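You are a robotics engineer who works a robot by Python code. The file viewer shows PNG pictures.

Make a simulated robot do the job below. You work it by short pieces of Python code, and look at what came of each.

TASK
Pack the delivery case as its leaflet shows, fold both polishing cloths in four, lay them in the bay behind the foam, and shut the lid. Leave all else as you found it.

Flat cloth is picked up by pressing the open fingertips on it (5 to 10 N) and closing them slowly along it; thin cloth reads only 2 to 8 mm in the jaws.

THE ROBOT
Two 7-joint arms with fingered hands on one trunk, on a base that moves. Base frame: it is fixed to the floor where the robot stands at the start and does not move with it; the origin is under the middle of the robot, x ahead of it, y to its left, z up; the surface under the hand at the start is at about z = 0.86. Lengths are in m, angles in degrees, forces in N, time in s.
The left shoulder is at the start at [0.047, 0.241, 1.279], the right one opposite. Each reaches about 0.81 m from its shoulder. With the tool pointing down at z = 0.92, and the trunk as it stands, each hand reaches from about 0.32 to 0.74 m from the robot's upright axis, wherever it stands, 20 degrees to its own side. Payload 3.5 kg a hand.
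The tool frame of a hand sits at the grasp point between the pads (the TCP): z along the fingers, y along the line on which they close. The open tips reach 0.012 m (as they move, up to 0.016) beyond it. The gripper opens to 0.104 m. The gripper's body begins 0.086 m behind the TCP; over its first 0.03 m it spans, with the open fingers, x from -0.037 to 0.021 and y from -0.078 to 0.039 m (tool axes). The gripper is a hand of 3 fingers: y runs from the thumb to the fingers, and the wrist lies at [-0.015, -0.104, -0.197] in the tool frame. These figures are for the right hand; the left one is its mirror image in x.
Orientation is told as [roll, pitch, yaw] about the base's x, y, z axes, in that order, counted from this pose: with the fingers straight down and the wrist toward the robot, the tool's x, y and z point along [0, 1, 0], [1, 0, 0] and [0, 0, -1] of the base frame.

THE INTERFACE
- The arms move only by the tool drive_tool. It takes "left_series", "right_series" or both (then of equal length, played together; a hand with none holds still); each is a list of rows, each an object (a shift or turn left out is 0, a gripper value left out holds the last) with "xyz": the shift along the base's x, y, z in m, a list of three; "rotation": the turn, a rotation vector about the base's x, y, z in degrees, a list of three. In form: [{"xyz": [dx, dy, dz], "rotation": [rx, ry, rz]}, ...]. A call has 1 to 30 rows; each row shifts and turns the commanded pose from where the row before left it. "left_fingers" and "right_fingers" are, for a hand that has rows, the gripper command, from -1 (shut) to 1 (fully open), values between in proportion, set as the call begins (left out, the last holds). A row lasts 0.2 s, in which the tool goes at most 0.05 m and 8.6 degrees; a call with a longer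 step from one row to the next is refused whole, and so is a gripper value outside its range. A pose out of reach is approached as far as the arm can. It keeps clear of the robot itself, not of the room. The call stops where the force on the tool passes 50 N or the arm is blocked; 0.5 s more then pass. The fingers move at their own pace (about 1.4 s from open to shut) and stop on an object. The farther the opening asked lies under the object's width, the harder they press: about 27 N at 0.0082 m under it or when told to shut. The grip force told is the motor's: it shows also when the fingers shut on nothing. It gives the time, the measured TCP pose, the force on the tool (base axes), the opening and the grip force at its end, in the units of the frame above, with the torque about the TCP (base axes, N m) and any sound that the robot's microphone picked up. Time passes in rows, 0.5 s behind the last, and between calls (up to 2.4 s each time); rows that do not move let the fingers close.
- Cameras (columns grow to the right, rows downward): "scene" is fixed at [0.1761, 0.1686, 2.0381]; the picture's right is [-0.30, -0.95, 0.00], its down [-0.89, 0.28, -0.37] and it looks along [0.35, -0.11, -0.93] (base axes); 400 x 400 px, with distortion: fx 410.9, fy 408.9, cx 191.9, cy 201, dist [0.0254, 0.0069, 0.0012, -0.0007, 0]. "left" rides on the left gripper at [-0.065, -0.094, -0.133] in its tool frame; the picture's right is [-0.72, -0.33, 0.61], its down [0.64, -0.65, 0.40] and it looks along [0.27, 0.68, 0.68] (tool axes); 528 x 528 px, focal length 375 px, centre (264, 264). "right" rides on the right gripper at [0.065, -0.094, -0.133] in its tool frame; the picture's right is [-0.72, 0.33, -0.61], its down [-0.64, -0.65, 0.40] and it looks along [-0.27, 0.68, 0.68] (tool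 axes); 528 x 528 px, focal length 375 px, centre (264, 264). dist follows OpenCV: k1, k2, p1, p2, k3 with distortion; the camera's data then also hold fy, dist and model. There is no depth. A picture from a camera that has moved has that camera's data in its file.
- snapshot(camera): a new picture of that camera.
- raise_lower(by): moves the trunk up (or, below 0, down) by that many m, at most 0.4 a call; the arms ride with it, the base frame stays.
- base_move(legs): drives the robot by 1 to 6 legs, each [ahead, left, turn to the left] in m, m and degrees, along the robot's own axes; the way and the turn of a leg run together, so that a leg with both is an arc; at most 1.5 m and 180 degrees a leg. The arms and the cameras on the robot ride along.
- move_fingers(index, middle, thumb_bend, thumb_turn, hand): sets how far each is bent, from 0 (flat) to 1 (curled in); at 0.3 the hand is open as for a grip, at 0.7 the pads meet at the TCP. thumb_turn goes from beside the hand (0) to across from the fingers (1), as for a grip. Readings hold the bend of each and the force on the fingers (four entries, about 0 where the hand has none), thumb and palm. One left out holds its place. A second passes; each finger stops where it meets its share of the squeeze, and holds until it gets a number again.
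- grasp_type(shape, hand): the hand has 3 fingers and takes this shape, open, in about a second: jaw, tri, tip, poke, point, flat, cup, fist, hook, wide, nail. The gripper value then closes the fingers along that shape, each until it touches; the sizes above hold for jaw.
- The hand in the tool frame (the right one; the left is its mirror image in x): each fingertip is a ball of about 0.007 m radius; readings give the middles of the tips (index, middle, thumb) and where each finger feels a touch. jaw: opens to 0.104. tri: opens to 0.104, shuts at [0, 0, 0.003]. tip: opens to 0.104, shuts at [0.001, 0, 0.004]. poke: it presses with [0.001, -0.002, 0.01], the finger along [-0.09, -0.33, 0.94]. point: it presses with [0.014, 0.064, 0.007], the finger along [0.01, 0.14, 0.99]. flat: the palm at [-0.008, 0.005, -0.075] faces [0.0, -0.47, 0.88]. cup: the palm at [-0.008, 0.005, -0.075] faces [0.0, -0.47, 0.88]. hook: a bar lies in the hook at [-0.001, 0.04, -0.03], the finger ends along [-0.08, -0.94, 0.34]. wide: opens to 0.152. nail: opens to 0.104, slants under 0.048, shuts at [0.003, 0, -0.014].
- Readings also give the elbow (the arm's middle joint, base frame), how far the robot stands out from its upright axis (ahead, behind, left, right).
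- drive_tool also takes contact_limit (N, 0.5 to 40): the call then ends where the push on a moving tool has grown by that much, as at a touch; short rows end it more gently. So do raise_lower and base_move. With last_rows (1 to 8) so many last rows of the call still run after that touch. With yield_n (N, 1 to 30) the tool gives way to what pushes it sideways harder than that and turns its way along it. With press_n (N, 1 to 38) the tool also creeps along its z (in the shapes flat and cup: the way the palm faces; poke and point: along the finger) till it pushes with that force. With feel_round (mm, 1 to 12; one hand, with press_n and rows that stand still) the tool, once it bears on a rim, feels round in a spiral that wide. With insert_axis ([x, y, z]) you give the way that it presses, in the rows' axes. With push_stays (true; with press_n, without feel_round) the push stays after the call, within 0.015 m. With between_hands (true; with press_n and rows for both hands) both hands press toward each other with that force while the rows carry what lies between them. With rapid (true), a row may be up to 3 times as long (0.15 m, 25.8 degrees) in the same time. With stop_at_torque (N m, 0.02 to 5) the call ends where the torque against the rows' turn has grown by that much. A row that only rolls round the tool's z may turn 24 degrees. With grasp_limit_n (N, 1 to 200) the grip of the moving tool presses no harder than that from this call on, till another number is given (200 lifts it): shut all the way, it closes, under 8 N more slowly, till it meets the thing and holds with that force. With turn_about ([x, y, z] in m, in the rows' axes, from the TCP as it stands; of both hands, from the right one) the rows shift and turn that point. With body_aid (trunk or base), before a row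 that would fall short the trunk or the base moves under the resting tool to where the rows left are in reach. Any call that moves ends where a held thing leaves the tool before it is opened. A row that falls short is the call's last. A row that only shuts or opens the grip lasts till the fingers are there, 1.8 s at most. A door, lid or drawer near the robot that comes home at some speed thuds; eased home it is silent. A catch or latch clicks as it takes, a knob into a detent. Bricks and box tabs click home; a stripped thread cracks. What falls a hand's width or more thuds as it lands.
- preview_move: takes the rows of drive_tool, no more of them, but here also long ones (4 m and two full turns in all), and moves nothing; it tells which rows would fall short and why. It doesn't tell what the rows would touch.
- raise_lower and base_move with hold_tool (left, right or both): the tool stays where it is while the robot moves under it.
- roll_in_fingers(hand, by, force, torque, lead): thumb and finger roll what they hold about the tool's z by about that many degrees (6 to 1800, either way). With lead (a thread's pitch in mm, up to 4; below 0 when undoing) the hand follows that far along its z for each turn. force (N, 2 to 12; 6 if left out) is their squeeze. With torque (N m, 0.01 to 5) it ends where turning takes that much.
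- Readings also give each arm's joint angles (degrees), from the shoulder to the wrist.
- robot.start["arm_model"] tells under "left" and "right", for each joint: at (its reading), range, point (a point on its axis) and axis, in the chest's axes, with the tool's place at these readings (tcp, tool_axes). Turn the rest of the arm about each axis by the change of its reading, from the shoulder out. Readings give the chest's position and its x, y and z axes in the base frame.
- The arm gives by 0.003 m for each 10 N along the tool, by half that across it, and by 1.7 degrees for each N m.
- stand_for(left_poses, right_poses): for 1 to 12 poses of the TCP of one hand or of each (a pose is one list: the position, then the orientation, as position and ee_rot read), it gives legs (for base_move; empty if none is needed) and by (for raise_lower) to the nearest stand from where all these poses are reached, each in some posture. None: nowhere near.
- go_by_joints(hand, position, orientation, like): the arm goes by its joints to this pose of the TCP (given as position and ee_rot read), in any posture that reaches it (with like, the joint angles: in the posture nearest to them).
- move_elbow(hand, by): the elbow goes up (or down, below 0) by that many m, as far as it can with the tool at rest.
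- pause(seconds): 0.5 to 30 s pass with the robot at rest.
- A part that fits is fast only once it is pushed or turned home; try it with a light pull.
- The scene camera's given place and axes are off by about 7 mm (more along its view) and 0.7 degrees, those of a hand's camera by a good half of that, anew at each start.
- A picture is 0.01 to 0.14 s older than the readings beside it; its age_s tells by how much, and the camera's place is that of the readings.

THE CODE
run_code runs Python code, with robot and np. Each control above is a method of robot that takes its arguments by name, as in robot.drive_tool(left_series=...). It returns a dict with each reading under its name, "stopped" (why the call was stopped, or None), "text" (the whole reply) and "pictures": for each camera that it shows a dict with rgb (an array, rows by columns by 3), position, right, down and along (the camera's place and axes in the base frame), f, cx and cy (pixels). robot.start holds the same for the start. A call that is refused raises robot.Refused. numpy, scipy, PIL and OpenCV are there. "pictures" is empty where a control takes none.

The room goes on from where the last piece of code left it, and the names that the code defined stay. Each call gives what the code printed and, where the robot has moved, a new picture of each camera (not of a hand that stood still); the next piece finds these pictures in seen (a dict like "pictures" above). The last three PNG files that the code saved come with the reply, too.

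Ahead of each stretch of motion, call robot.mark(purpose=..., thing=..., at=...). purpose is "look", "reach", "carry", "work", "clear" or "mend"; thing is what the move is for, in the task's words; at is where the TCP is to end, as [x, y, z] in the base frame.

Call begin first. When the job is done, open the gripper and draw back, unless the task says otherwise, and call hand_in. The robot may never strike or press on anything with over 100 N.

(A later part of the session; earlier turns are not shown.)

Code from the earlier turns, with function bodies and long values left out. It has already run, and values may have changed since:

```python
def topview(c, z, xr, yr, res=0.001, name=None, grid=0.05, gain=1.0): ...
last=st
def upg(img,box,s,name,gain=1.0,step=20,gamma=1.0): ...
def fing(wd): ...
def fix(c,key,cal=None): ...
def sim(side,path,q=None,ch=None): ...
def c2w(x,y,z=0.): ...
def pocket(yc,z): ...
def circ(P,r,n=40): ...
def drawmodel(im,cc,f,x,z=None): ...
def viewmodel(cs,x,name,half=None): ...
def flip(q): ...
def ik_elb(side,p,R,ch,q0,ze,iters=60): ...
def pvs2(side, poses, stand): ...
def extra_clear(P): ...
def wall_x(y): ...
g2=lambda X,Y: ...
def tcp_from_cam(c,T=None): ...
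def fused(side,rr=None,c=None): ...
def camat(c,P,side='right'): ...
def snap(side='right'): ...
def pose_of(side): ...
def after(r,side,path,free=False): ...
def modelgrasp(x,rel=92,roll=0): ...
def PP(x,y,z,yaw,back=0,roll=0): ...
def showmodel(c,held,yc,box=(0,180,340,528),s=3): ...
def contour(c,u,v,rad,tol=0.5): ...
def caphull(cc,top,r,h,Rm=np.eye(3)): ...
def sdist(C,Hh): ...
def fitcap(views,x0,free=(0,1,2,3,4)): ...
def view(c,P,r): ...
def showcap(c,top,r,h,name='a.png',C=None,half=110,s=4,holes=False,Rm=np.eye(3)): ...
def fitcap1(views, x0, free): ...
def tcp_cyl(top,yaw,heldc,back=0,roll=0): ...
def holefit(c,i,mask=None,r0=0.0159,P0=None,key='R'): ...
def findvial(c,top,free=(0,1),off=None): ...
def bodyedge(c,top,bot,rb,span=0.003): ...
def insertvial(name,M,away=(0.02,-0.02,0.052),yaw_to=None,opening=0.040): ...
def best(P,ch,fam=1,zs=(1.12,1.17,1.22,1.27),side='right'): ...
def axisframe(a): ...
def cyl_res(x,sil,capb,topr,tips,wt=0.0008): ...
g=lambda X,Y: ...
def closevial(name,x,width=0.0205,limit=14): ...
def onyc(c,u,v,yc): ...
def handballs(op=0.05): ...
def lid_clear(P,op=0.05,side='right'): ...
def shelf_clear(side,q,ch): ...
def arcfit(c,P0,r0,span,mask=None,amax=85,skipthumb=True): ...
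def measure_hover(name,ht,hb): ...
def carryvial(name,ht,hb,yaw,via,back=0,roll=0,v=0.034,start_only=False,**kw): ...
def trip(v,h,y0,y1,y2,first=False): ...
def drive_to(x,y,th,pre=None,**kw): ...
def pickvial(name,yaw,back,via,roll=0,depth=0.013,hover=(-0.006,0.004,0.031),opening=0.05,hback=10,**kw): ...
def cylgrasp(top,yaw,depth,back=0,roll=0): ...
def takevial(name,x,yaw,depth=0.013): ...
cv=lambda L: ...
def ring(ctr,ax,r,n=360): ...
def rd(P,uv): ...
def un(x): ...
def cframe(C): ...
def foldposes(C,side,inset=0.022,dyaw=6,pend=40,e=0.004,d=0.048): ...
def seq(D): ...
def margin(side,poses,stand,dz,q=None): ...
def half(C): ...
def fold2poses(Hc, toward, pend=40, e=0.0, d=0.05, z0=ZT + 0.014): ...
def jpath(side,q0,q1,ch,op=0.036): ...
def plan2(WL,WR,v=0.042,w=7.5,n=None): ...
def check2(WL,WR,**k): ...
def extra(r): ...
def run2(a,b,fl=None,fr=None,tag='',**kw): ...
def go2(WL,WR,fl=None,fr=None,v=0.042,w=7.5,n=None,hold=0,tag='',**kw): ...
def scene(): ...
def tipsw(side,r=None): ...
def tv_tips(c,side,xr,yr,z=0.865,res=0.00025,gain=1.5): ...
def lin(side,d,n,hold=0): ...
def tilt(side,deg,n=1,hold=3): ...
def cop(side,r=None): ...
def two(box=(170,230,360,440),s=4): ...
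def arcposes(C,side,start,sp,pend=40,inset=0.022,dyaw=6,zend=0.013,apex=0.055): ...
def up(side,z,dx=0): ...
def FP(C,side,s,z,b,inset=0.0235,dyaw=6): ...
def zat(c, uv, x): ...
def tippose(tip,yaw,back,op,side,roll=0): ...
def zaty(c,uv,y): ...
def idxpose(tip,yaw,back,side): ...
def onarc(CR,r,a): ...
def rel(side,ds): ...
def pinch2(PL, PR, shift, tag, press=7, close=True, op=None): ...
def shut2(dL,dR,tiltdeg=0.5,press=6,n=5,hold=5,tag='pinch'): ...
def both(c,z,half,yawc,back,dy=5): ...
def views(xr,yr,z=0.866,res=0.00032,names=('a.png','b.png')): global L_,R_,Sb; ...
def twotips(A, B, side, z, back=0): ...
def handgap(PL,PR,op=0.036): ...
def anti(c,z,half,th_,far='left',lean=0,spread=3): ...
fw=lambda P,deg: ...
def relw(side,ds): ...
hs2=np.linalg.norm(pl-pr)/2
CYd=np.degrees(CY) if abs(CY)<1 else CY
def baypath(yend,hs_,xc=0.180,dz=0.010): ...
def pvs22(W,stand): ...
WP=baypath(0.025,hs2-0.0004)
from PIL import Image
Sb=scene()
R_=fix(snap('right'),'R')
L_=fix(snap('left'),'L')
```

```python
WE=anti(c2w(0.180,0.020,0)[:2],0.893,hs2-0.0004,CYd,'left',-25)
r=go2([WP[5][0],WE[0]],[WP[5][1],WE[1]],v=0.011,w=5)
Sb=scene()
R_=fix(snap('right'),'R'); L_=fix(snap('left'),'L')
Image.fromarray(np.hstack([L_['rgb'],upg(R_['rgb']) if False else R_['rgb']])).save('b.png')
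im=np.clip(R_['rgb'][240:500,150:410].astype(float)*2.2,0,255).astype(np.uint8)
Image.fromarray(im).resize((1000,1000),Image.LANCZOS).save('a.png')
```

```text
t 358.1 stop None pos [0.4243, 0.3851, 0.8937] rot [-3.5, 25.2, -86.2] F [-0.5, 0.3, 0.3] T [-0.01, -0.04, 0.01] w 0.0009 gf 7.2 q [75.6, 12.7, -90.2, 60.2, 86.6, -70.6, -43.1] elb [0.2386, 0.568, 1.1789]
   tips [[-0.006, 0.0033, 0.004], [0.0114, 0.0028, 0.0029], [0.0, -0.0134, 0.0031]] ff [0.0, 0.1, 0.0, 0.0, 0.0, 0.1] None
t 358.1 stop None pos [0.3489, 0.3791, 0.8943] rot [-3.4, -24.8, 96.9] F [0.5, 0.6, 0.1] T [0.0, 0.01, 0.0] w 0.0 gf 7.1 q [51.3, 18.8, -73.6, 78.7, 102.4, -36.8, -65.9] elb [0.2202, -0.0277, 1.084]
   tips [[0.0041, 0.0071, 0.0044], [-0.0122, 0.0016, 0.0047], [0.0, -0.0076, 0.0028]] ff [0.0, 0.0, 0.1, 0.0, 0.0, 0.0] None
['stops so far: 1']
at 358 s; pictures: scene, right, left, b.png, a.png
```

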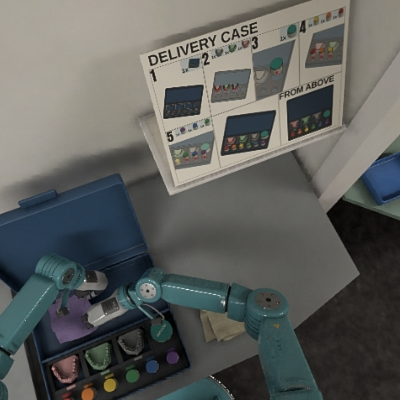

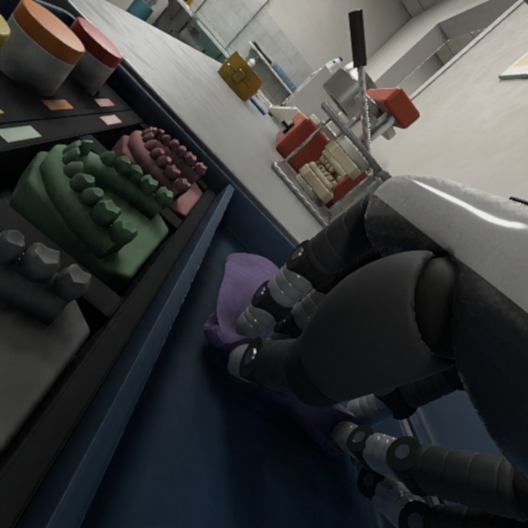

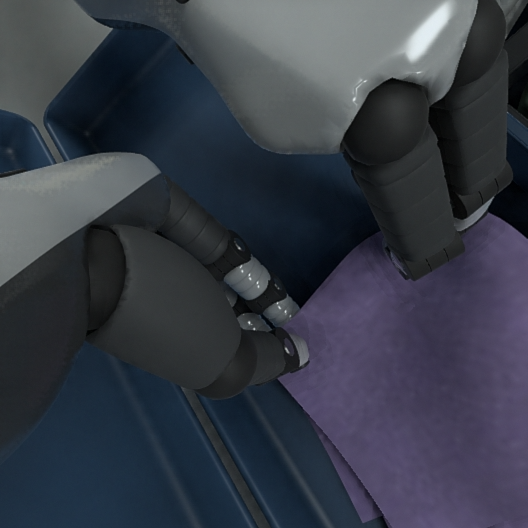

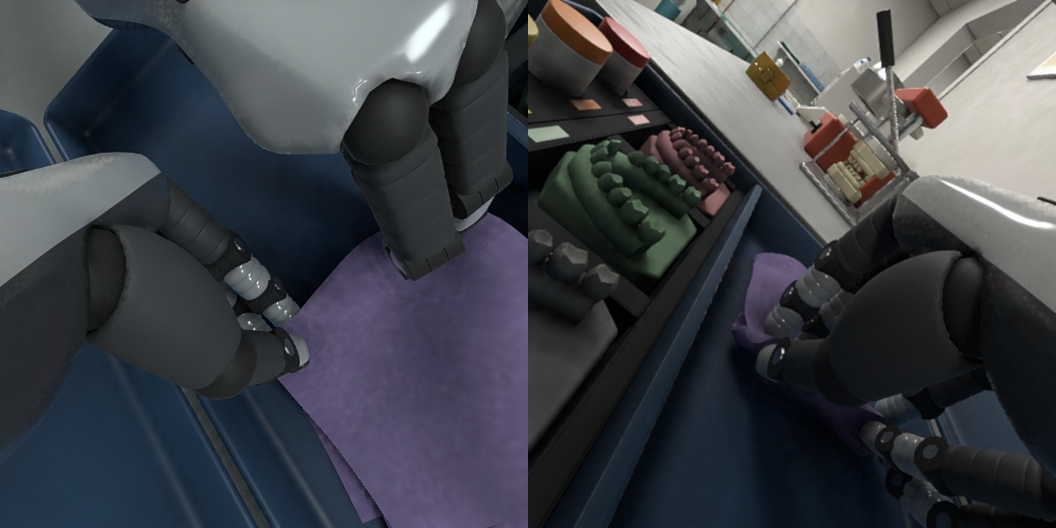

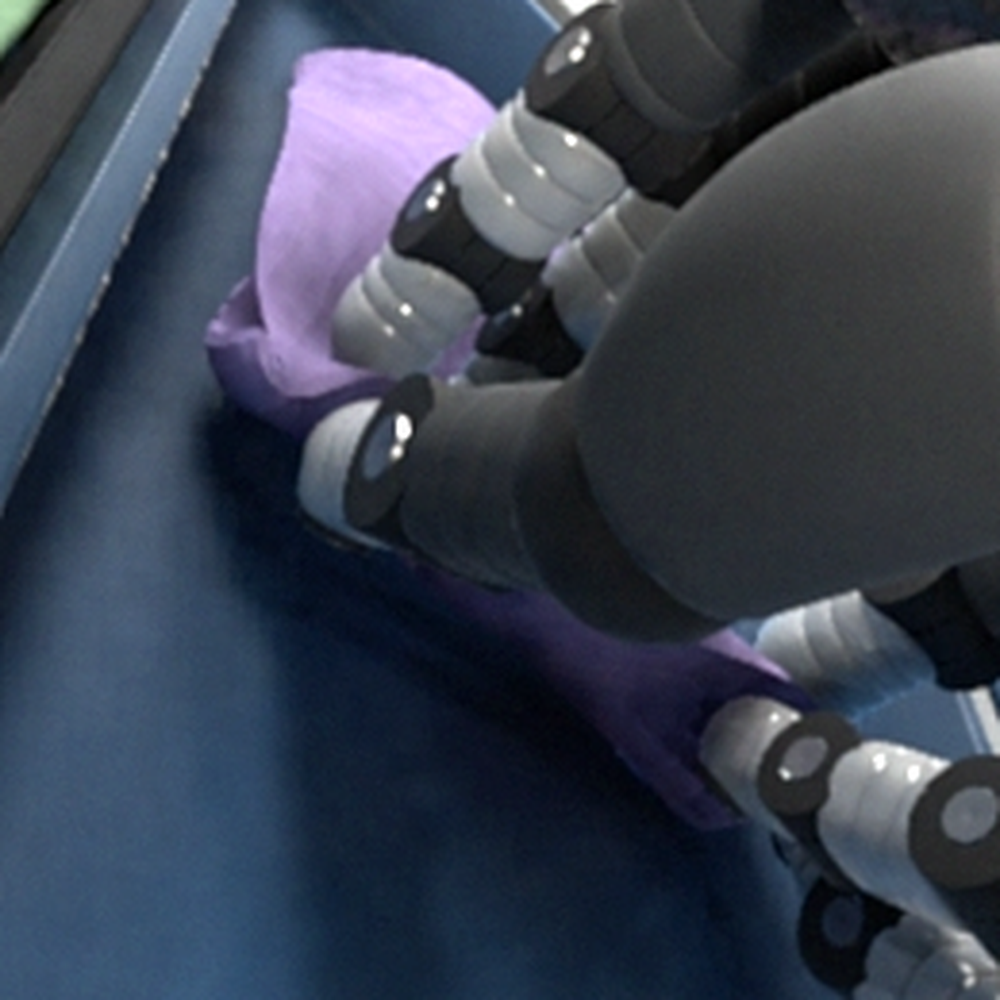

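```python
robot.mark(purpose='clear',thing='purple polishing cloth',at=[0.425,0.36,0.95])
f=fing(0.036)
r=run2(lin('left',[0,-0.002,0.002],1,4),lin('right',[0,-0.002,0.002],1,4),fl=f,fr=f)
def upaxis(side,d):
    p,R=pose_of(side); return (p-R[:,2]*d,R)
r=go2([upaxis('left',0.025),upaxis('left',0.06)],[upaxis('right',0.025),upaxis('right',0.06)],v=0.014)
Sb=scene()
R_=fix(snap('right'),'R'); L_=fix(snap('left'),'L')
Image.fromarray(np.clip(np.hstack([L_['rgb'],R_['rgb']])*1.6,0,255).astype(np.uint8)).save('b.png')
Image.fromarray(Sb['rgb'][200:400,0:200]).resize((1000,1000),Image.LANCZOS).save('a.png')
```

```text
t 359.3 stop None pos [0.4251, 0.3827, 0.8955] rot [-3.3, 25.0, -86.2] F [-0.5, 0.2, 0.6] T [-0.03, 0.01, 0.0] w 0.0367 gf 0.0 q [75.8, 12.4, -90.1, 60.2, 86.6, -70.7, -42.9] elb [0.2365, 0.5663, 1.1841]
   tips [[-0.0065, 0.0255, 0.004], [0.0113, 0.0253, 0.0037], [0.0003, -0.0266, 0.0033]] ff [0.1, 0.0, 0.0, 0.1, 0.0, 0.1] [0.0, -0.08, 0.13]
t 359.3 stop None pos [0.3484, 0.3787, 0.8951] rot [-3.3, -24.9, 97.0] F [0.2, 0.4, 0.0] T [0.0, -0.02, -0.02] w 0.0352 gf 0.1 q [51.4, 19.2, -73.5, 79.2, 102.4, -37.0, -65.6] elb [0.2237, -0.0282, 1.0872]
   tips [[0.006, 0.0247, 0.0034], [-0.0115, 0.025, 0.0048], [0.0006, -0.026, 0.0033]] ff [0.0, 0.0, 0.0, 0.1, 0.0, 0.1] [0.18, 0.23, -0.08]
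['stops so far: 1']
t 360.8 stop None pos [0.4291, 0.3578, 0.9482] rot [-3.5, 25.1, -86.3] F [-0.4, -0.6, -0.3] T [0.0, 0.01, 0.0] w 0.0368 gf 0.1 q [80.6, 10.1, -87.5, 61.9, 87.9, -76.2, -38.9] elb [0.2494, 0.5522, 1.2041]
   tips [[-0.0065, 0.0255, 0.004], [0.0113, 0.0253, 0.0037], [0.0003, -0.0266, 0.0033]] ff [0.0, 0.0, 0.1, 0.0, 0.0, 0.0] None
t 360.8 stop None pos [0.3475, 0.3525, 0.949] rot [-3.4, -24.8, 96.9] F [-0.6, 0.7, 0.3] T [-0.01, 0.02, 0.03] w 0.0353 gf 0.1 q [56.8, 26.8, -74.3, 90.9, 101.0, -37.7, -55.4] elb [0.2322, -0.0628, 1.115]
   tips [[0.006, 0.0247, 0.0034], [-0.0115, 0.025, 0.0048], [0.0006, -0.026, 0.0033]] ff [0.0, 0.0, 0.1, 0.0, 0.0, 0.1] None
['stops so far: 1']
at 361 s; pictures: scene, right, left, b.png, a.png
```

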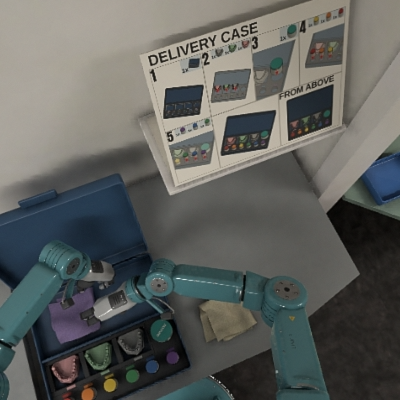

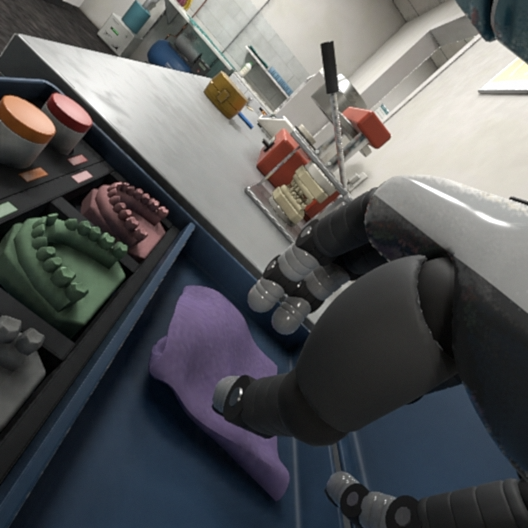

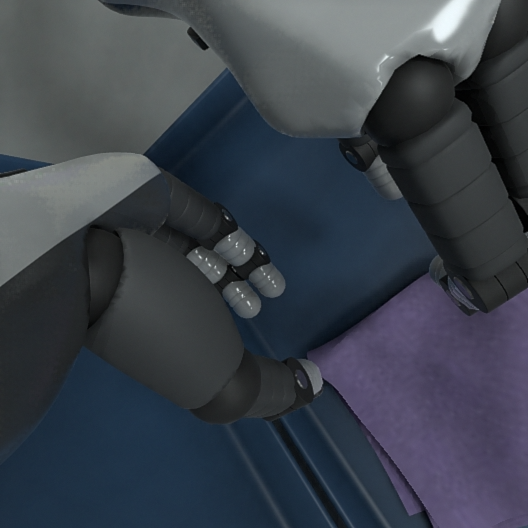

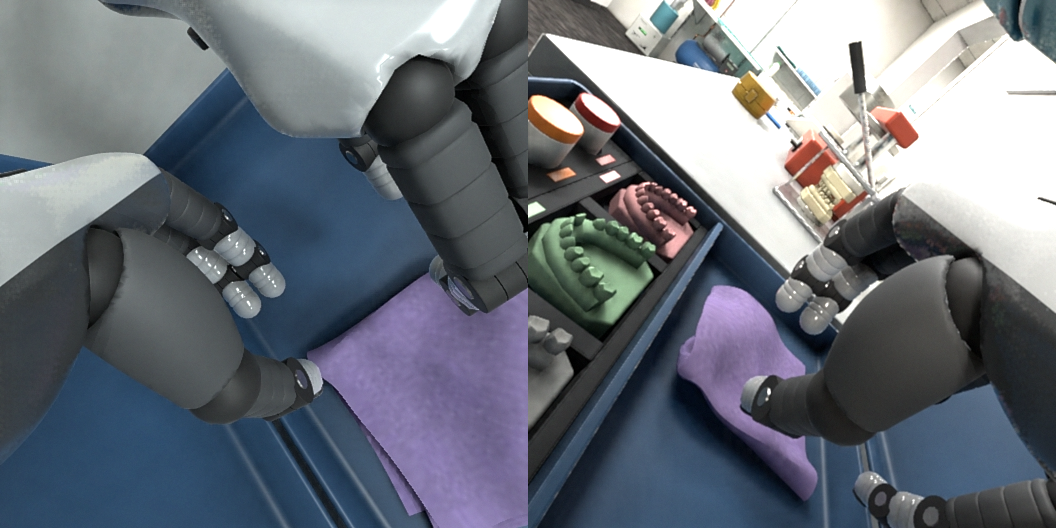

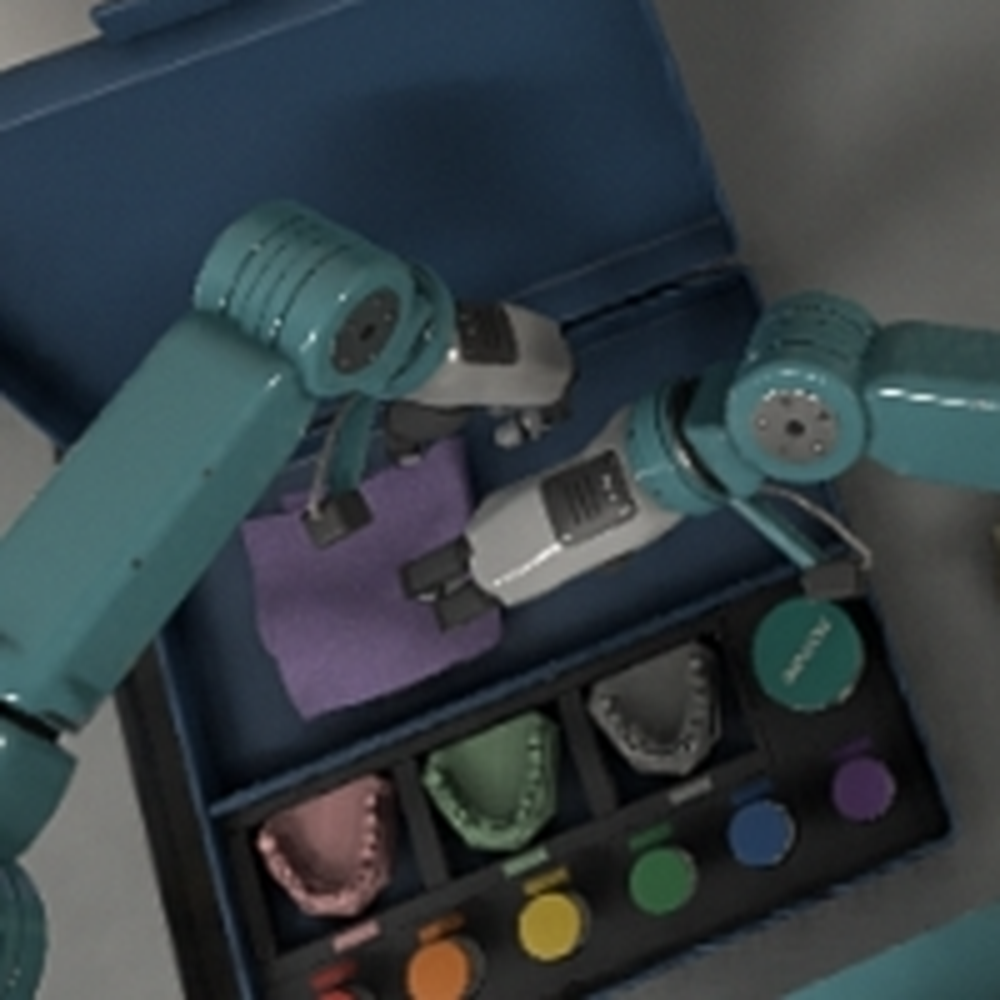

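```python
topview(Sb,0.868,(0.16,0.38),(-0.08,0.16),0.00025,'a.png',gain=1.5,grid=0.02)
print(last['text'][:1500])
```

```text
t: 360.8
left_position: [0.4291, 0.3578, 0.9482]
left_ee_rot: [-3.5, 25.1, -86.3]
left_ft_force: [-0.4, -0.6, -0.3]
left_torque: [0.0, 0.01, 0.0]
left_grip_width: 0.0368
left_grip_force: 0.1
left_shape: jaw
left_bend: [0.56, 0.56, 0.55, 1.0]
left_finger forces: [0.0, 0.0, 0.1, 0.0, 0.0, 0.0]
left_fingertips: [[-0.0065, 0.0255, 0.004], [0.0113, 0.0253, 0.0037], [0.0003, -0.0266, 0.0033]]
left_joint angles: [80.6, 10.1, -87.5, 61.9, 87.9, -76.2, -38.9]
left_elbow: [0.2494, 0.5522, 1.2041]
right_position: [0.3475, 0.3525, 0.949]
right_ee_rot: [-3.4, -24.8, 96.9]
right_ft_force: [-0.6, 0.7, 0.3]
right_torque: [-0.01, 0.02, 0.03]
right_grip_width: 0.0353
right_grip_force: 0.1
right_shape: jaw
right_bend: [0.56, 0.57, 0.56, 1.0]
right_finger forces: [0.0, 0.0, 0.1, 0.0, 0.0, 0.1]
right_fingertips: [[0.006, 0.0247, 0.0034], [-0.0115, 0.025, 0.0048], [0.0006, -0.026, 0.0033]]
right_joint angles: [56.8, 26.8, -74.3, 90.9, 101.0, -37.7, -55.4]
right_elbow: [0.2322, -0.0628, 1.115]
left joints allow a turn about the tool's z of: [30.0, -80.0]
right joints allow a turn about the tool's z of: [10.0, -80.0]
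trunk travel left (down, up): [-0.374, 0.38]
robot x, y, heading: [-0.0719, 0.2618, 5.1]
stands out: [0.584, 0.24, 0.332, 0.422]
chest position: [-0.0433, 0.2626, 1.2791]
chest axes: [[0.9935, 0.0846, -0.0761], [-0.0848, 0.9964, 0.0001], [0.0759, 0.0064, 0.9971]]
stops so far: 1
at 361 s; pictures: a.png
```

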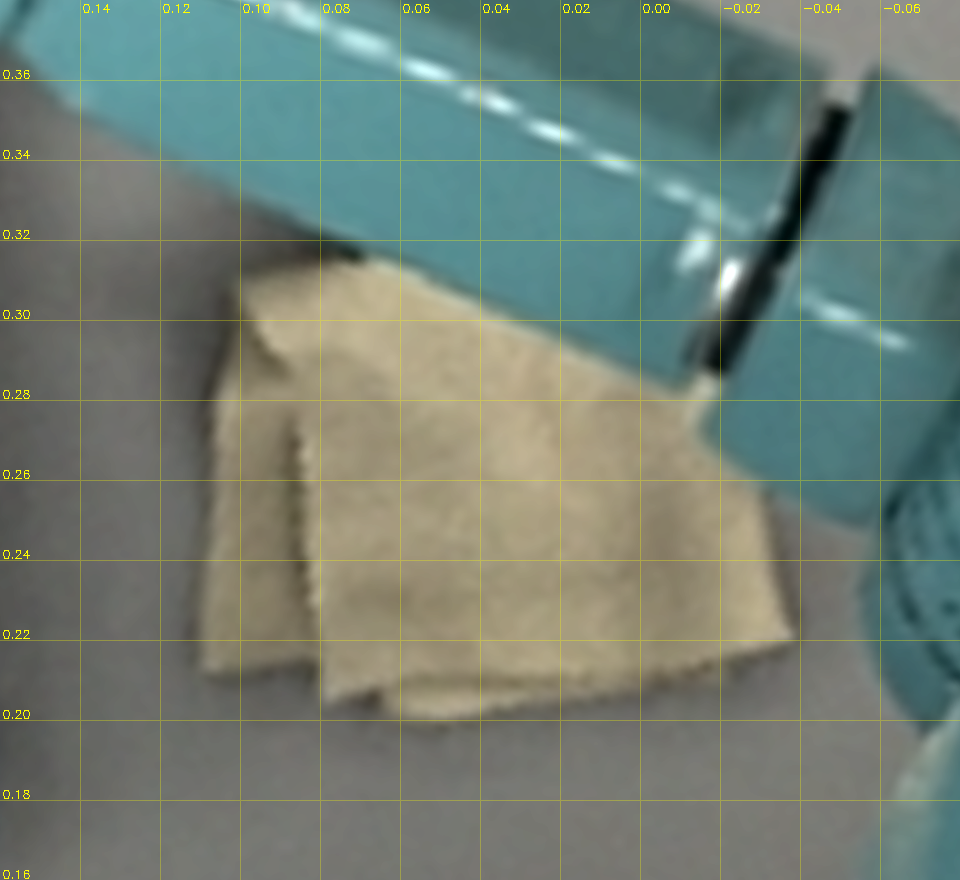

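```python
ST=(-0.07,0.10,3)
HV=anti((0.268,-0.003),0.93,0.039,11)
DN=anti((0.268,-0.003),0.873,0.037,11)
UP=anti((0.275,0.02),1.025,0.037,10,'left',-10)
WT=baypath(-0.125,0.037)
for side,i in(('left',0),('right',1)):
    for m in margin(side,[HV[i],DN[i],UP[i]]+[w[i] for w in WT],ST,0,q=last[side+'_joint angles']): print(side,np.round(m[0],1),m[1],round(m[2],3),m[3])
print([lid_clear(w[0],0.036,'left') for w in WT])
```

```text
left 32.2 [ 61.   9. -80.  92.  62. -58.  -4.] 0.443 [0.22 0.38 1.12]
left 30.4 [ 52.   7. -77.  86.  58. -56. -11.] 0.465 [0.19 0.37 1.08]
left 30.6 [ 81.   8. -83.  94.  79. -69.   2.] 0.437 [0.26 0.37 1.21]
left 27.7 [ 91.  32. -93.  76.  90. -87. -44.] 0.493 [0.23 0.49 1.26]
left 29.1 [ 87.  29. -93.  74.  86. -86. -43.] 0.499 [0.23 0.48 1.24]
left 30.0 [ 85.  24. -92.  70.  84. -85. -41.] 0.507 [0.24 0.45 1.23]
left 32.8 [ 80.  20. -88.  66.  82. -82. -41.] 0.517 [0.24 0.43 1.21]
left 36.2 [ 75.  17. -84.  62.  80. -79. -43.] 0.526 [0.24 0.42 1.18]
left 38.7 [ 72.  16. -80.  60.  79. -76. -45.] 0.531 [0.24 0.41 1.17]
right 15.8 [ 49.  57. -72. 128.  77. -56. -37.] 0.306 [ 0.14 -0.37  1.15]
right 23.7 [ 38.  52. -68. 120.  73. -54. -44.] 0.339 [ 0.12 -0.35  1.11]
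right 12.1 [ 49.  56. -56. 132.  92. -60. -36.] 0.29 [ 0.15 -0.37  1.16]
right 18.0 [ 54.  -5. -61.  66.  98. -41. -63.] 0.519 [ 0.22 -0.07  1.1 ]
right 18.1 [ 49.  -5. -58.  63.  99. -43. -72.] 0.525 [ 0.21 -0.08  1.08]
right 21.9 [ 45.  -1. -54.  66.  98. -46. -74.] 0.518 [ 0.2  -0.1   1.06]
right 26.0 [ 43.   3. -53.  69.  95. -49. -73.] 0.511 [ 0.19 -0.12  1.05]
right 28.9 [ 43.   6. -54.  70.  92. -50. -71.] 0.509 [ 0.19 -0.14  1.05]
right 30.6 [ 43.   8. -55.  70.  89. -50. -69.] 0.508 [ 0.19 -0.14  1.05]
[(np.float64(0.0486), 4), (np.float64(0.0407), 4), (np.float64(0.0361), 4), (np.float64(0.0299), 4), (np.float64(0.0238), 4), (np.float64(0.0229), 6)]
at 361 s; pictures: none, as the robot has not moved
```

```python
robot.mark(purpose='reach',thing='tan polishing cloth',at=[float(x) for x in DN[0][0]])
r=drive_to(*ST)
print(pose_of('left')[0],pose_of('right')[0])
V1=anti((0.335,0.10),0.965,0.041,7,'left',-12)
print(check2([V1[0],HV[0]],[V1[1],HV[1]],v=0.03,w=6))
a,b=plan2([V1[0],HV[0]],[V1[1],HV[1]],v=0.03,w=6)
print([handgap(x,y) for x,y in zip(a,b)])
print(sim('left',a),sim('right',b))
```

```text
base [-0.0728, 0.1011, 2.8] None [0.4341, 0.1817, 0.9484] [0.3524, 0.1772, 0.9491]
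[0.43455799 0.18114887 0.94904767] [0.35275089 0.17718558 0.94984754]
(9, ['every row is in reach', 'left fingertips at the last pose, as now bent (base frame): [[0.304, -0.022, 0.926], [0.321, -0.018, 0.925], [0.3, 0.03, 0.926]]'])
[0.0322, 0.0324, 0.0323, 0.032, 0.0316, 0.0311, 0.0305, 0.0298, 0.0295]
({'wrist': 0.07, 'fore': 0.07, 'elbow': 0.315, 'hand': 0.067, 'under': 0.074}, np.float64(0.0), array([ 68.,  10., -88.,  93.,  67., -51.,   1.])) ({'wrist': 0.147, 'fore': 0.151, 'elbow': 0.258, 'hand': 0.148, 'under': 0.126}, np.float64(0.0), array([ 62.,  58., -88., 129.,  79., -48., -35.]))
at 363 s; pictures: scene, right, left
```

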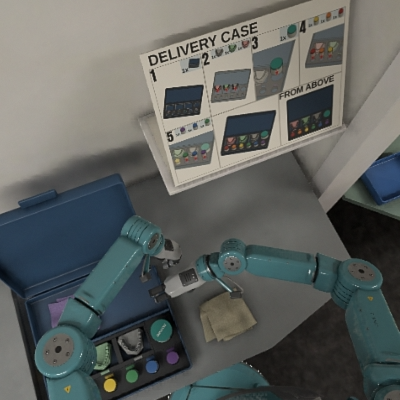

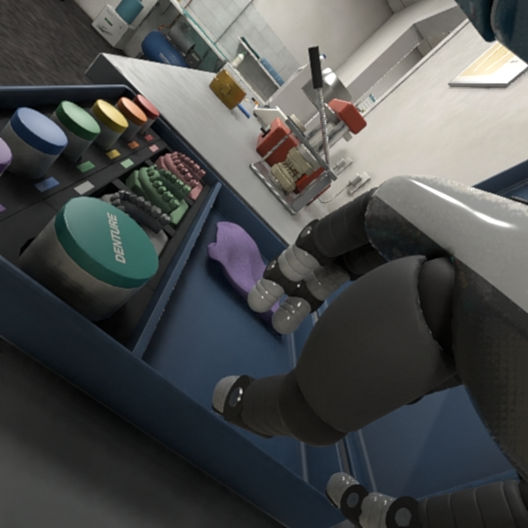

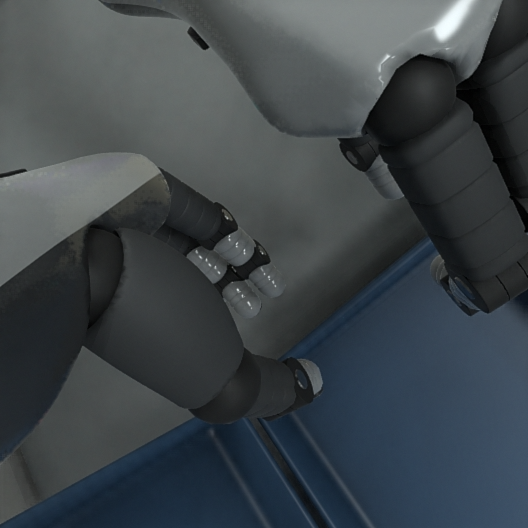

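```python
S1=scene(); topview(S1,0.868,(0.16,0.38),(-0.08,0.16),0.00025,'c.png',gain=1.5,grid=0.02)
r=go2([V1[0],HV[0]],[V1[1],HV[1]],v=0.03,w=6)
views((0.17,0.35),(-0.07,0.14),z=0.868,res=0.0003)
```

```text
t 365.0 stop None pos [0.3035, 0.005, 0.93] rot [-2.9, 0.1, -78.8] F [0.6, -0.3, 0.5] T [-0.02, 0.02, 0.0] w 0.0368 gf 0.1 q [67.8, 9.8, -87.6, 92.9, 65.9, -52.1, 1.2] elb [0.2357, 0.3819, 1.1421]
   tips [[-0.0065, 0.0255, 0.004], [0.0113, 0.0253, 0.0037], [0.0003, -0.0266, 0.0033]] ff [0.1, 0.0, 0.0, 0.0, 0.1, 0.0] None
t 365.0 stop None pos [0.2298, -0.0103, 0.9297] rot [-3.1, 0.0, 101.1] F [-0.3, 0.1, -0.1] T [0.02, 0.02, 0.0] w 0.0353 gf 0.1 q [61.6, 58.0, -86.5, 128.4, 79.0, -48.3, -35.1] elb [0.1613, -0.3695, 1.1803]
   tips [[0.006, 0.0247, 0.0034], [-0.0115, 0.025, 0.0048], [0.0006, -0.026, 0.0033]] ff [0.1, 0.0, 0.0, 0.0, 0.0, 0.0] None
['stops so far: 1']
at 365 s; pictures: scene, right, left, c.png, a.png, b.png
```

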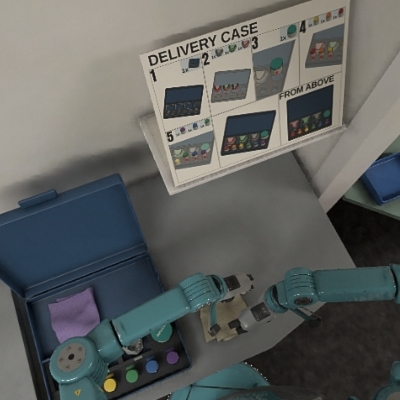

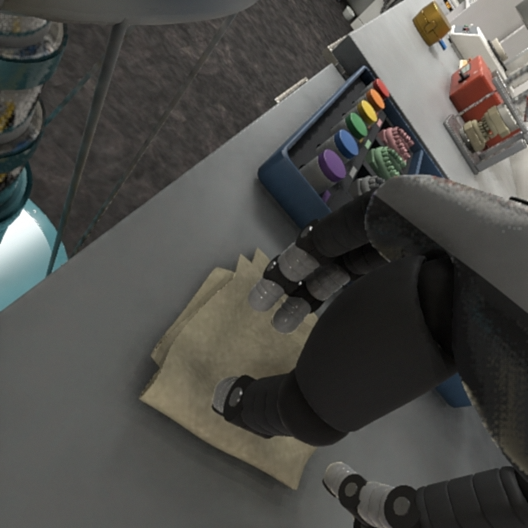

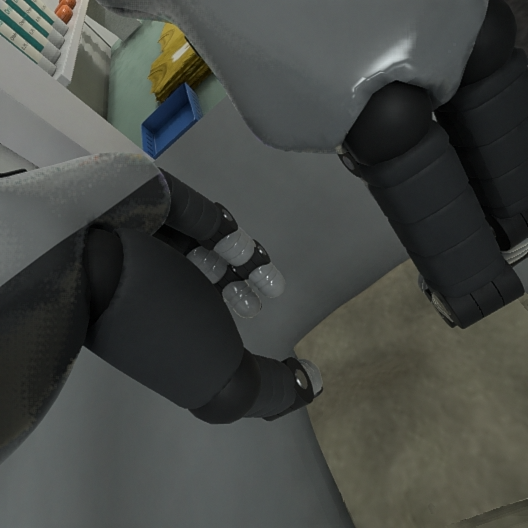

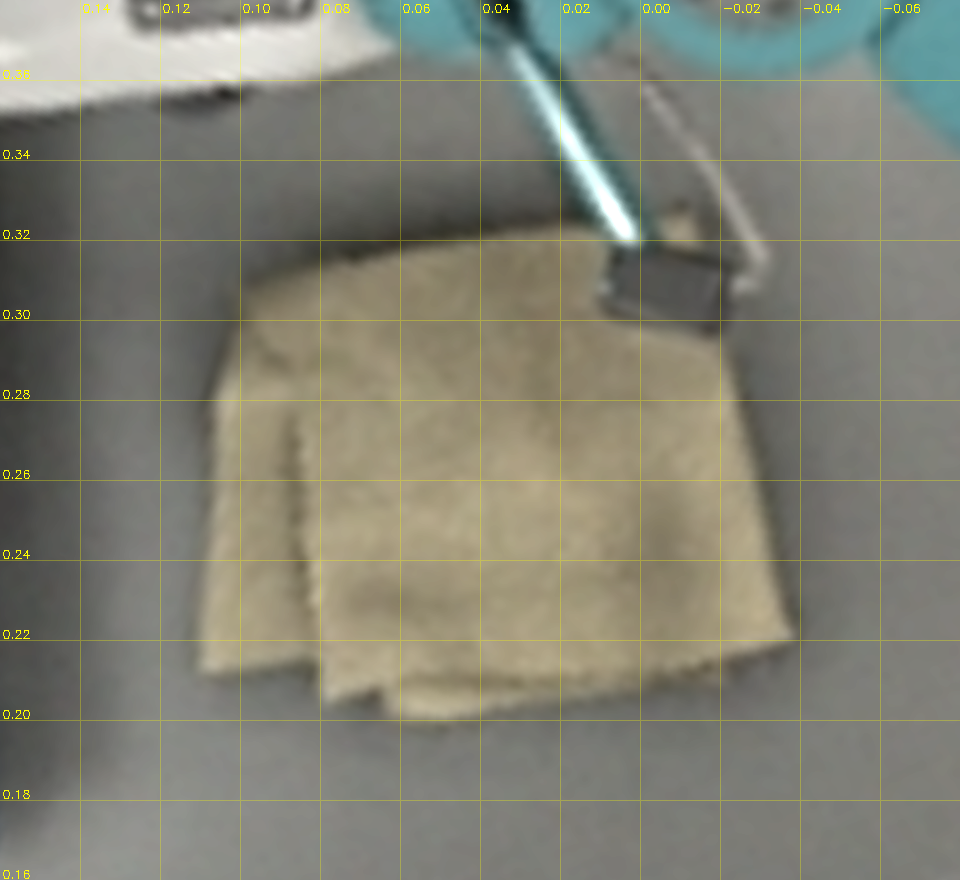

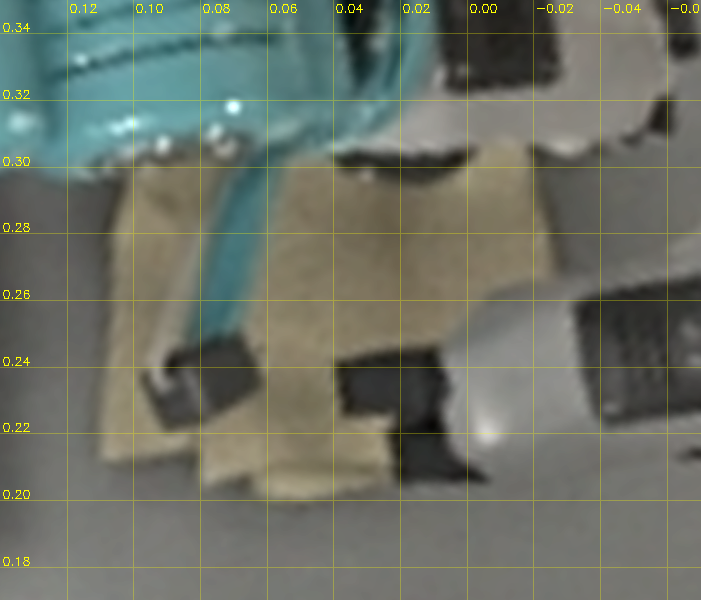

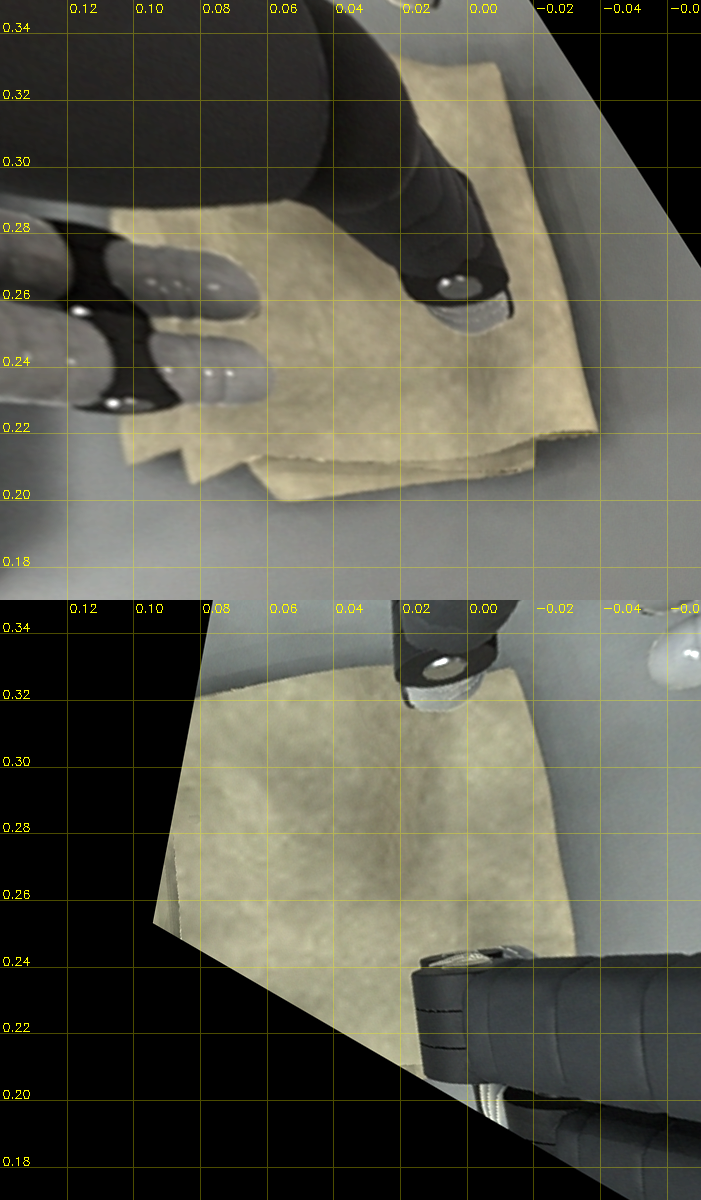

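```python
im=np.clip(R_['rgb'][230:420,120:310].astype(float)*1.6,0,255).astype(np.uint8)
Image.fromarray(im).resize((1100,1100),Image.BICUBIC).save('a.png')
S2=scene()
im=np.clip(S2['rgb'][275:350,35:110].astype(float)*1.6,0,255).astype(np.uint8)
Image.fromarray(im).resize((900,900),Image.BICUBIC).save('b.png')
topview(S2,0.875,(0.28,0.50),(0.33,0.56),0.00025,'c.png',gain=1.6,grid=0.02)
```

```text
at 365 s; pictures: a.png, b.png, c.png
```

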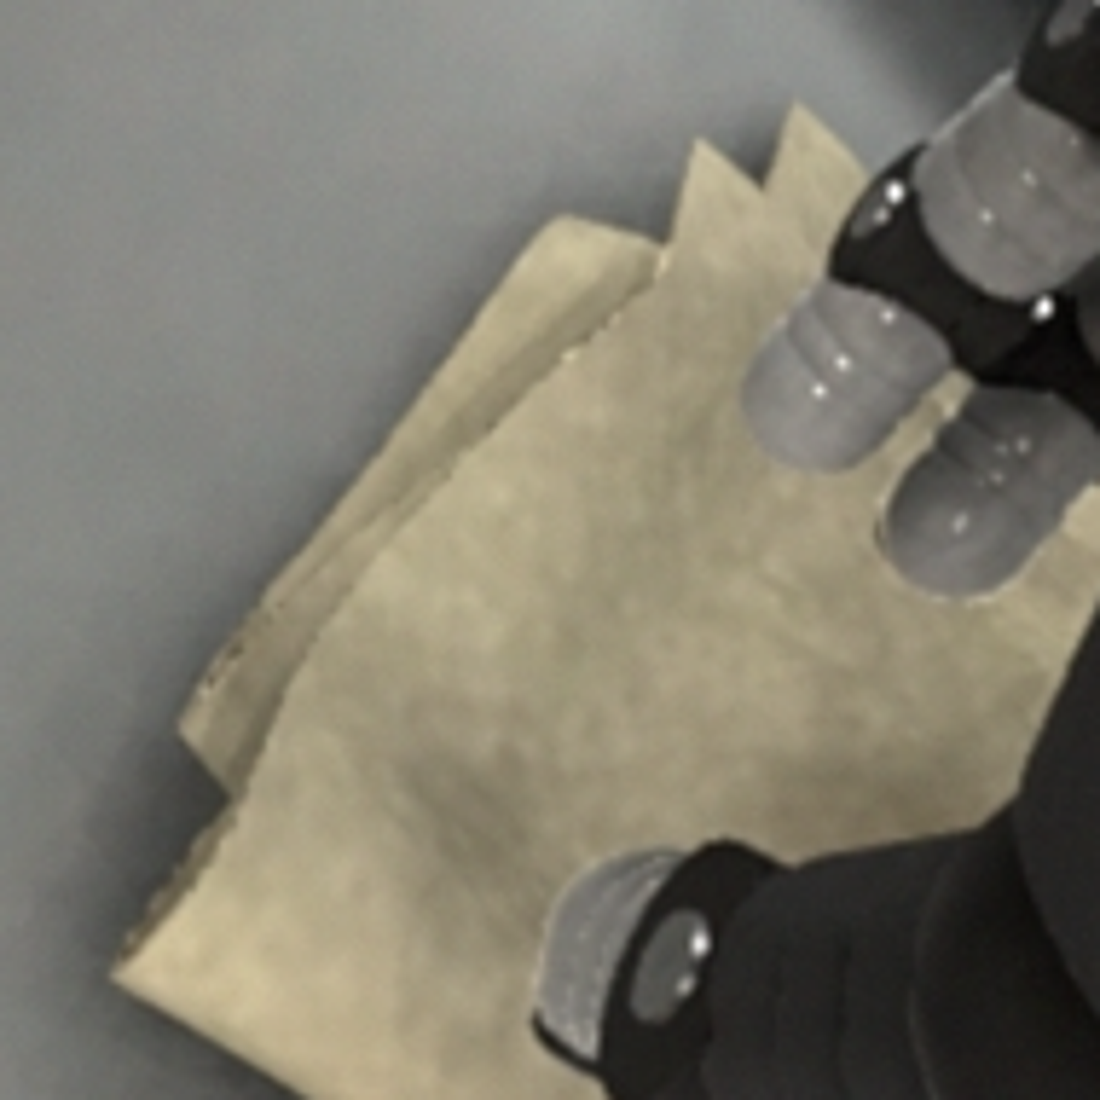

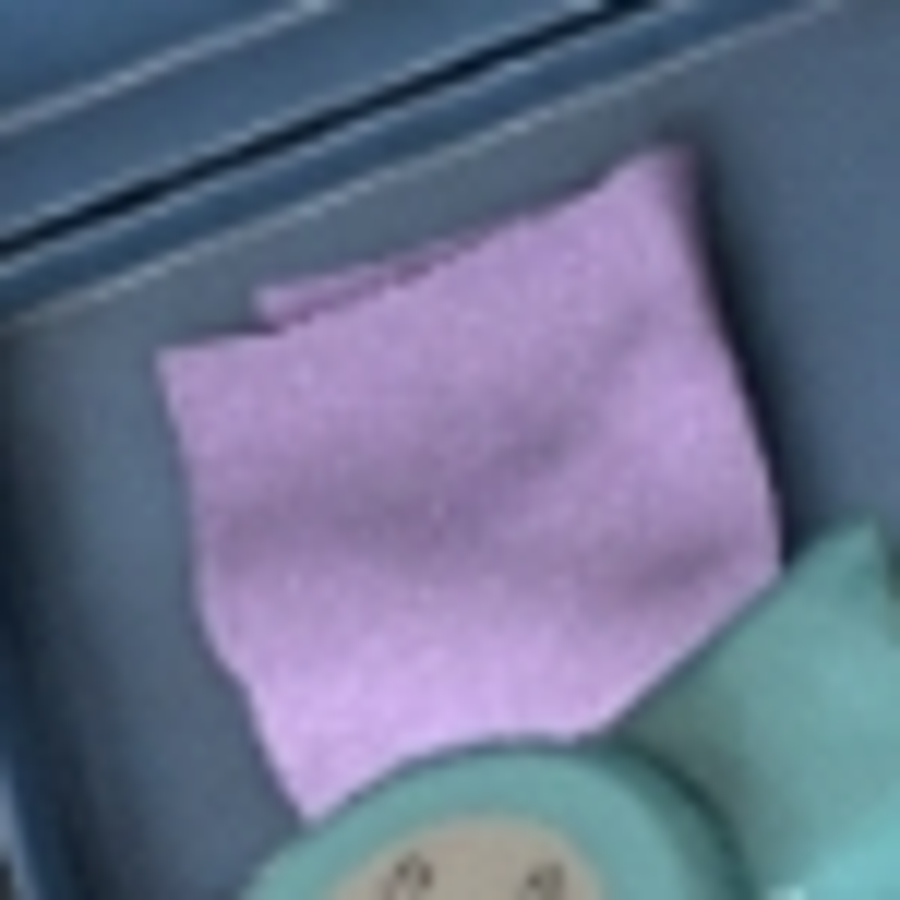

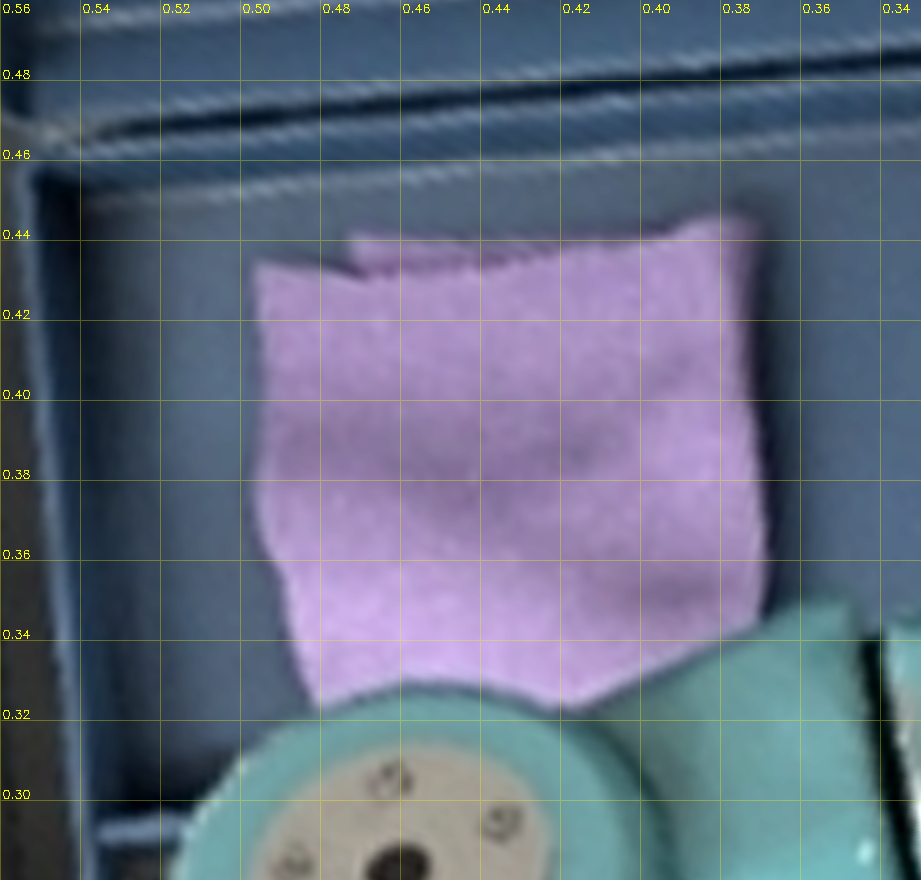

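```python
D1=anti((0.269,-0.002),0.884,0.037,12)
print(handgap(*D1,0.036),handgap(*D1,0.0))
r=go2([D1[0]],[D1[1]],v=0.014)
r=run2(lin('left',[0,0,-0.006],2,5),lin('right',[0,0,-0.006],2,5),press_n=7)
print(cop('left'),cop('right'))
R_=fix(snap('right'),'R'); L_=fix(snap('left'),'L')
Image.fromarray(np.clip(np.hstack([L_['rgb'],R_['rgb']])*1.6,0,255).astype(np.uint8)).save('b.png')
```

```text
0.0255 0.0255
t 366.5 stop None pos [0.3041, 0.0053, 0.8821] rot [-2.9, 0.2, -78.4] F [-0.7, -0.3, 0.2] T [0.03, -0.01, -0.01] w 0.0368 gf 0.1 q [63.0, 9.1, -89.7, 87.7, 63.3, -47.6, -2.0] elb [0.2232, 0.3763, 1.1218]
   tips [[-0.0065, 0.0255, 0.004], [0.0113, 0.0253, 0.0037], [0.0003, -0.0266, 0.0033]] ff [0.0, 0.1, 0.1, 0.0, 0.0, 0.0] None
t 366.5 stop None pos [0.2313, -0.0093, 0.8835] rot [-2.9, 0.0, 102.0] F [1.0, 0.7, -0.5] T [-0.01, 0.06, -0.01] w 0.0353 gf 0.1 q [57.1, 55.1, -88.7, 121.8, 77.2, -44.6, -40.6] elb [0.1577, -0.3609, 1.1608]
   tips [[0.006, 0.0247, 0.0034], [-0.0115, 0.025, 0.0048], [0.0006, -0.026, 0.0033]] ff [0.1, 0.0, 0.1, 0.1, 0.1, 0.0] None
['stops so far: 1']
t 368.5 stop None pos [0.3043, 0.0039, 0.874] rot [-2.9, 0.4, -78.2] F [-0.1, 1.1, 6.4] T [0.18, 0.04, 0.05] w 0.0367 gf 0.1 q [62.2, 8.6, -90.1, 86.4, 62.9, -46.9, -2.6] elb [0.2201, 0.3731, 1.1181]
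   tips [[-0.0065, 0.0255, 0.004], [0.0113, 0.0253, 0.0037], [0.0003, -0.0266, 0.0033]] ff [0.0, 0.0, 0.0, 0.1, 0.0, 0.0] [-0.23, 1.12, 7.67]
t 368.5 stop None pos [0.2312, -0.0085, 0.8759] rot [-2.9, -0.4, 102.2] F [-0.2, -0.7, 7.2] T [0.13, 0.09, 0.05] w 0.0355 gf 0.1 q [56.1, 54.6, -89.0, 120.3, 77.4, -43.5, -42.1] elb [0.1588, -0.3585, 1.1566]
   tips [[0.0063, 0.0238, 0.003], [-0.0115, 0.025, 0.0048], [0.0006, -0.026, 0.0033]] ff [0.0, 0.1, 0.0, 0.0, 0.0, 0.0] [-0.84, -0.56, 7.96]
['stops so far: 1']
[ 0.0002 -0.022 ] [0.0069 0.019 ]
at 368 s; pictures: scene, right, left, b.png
```

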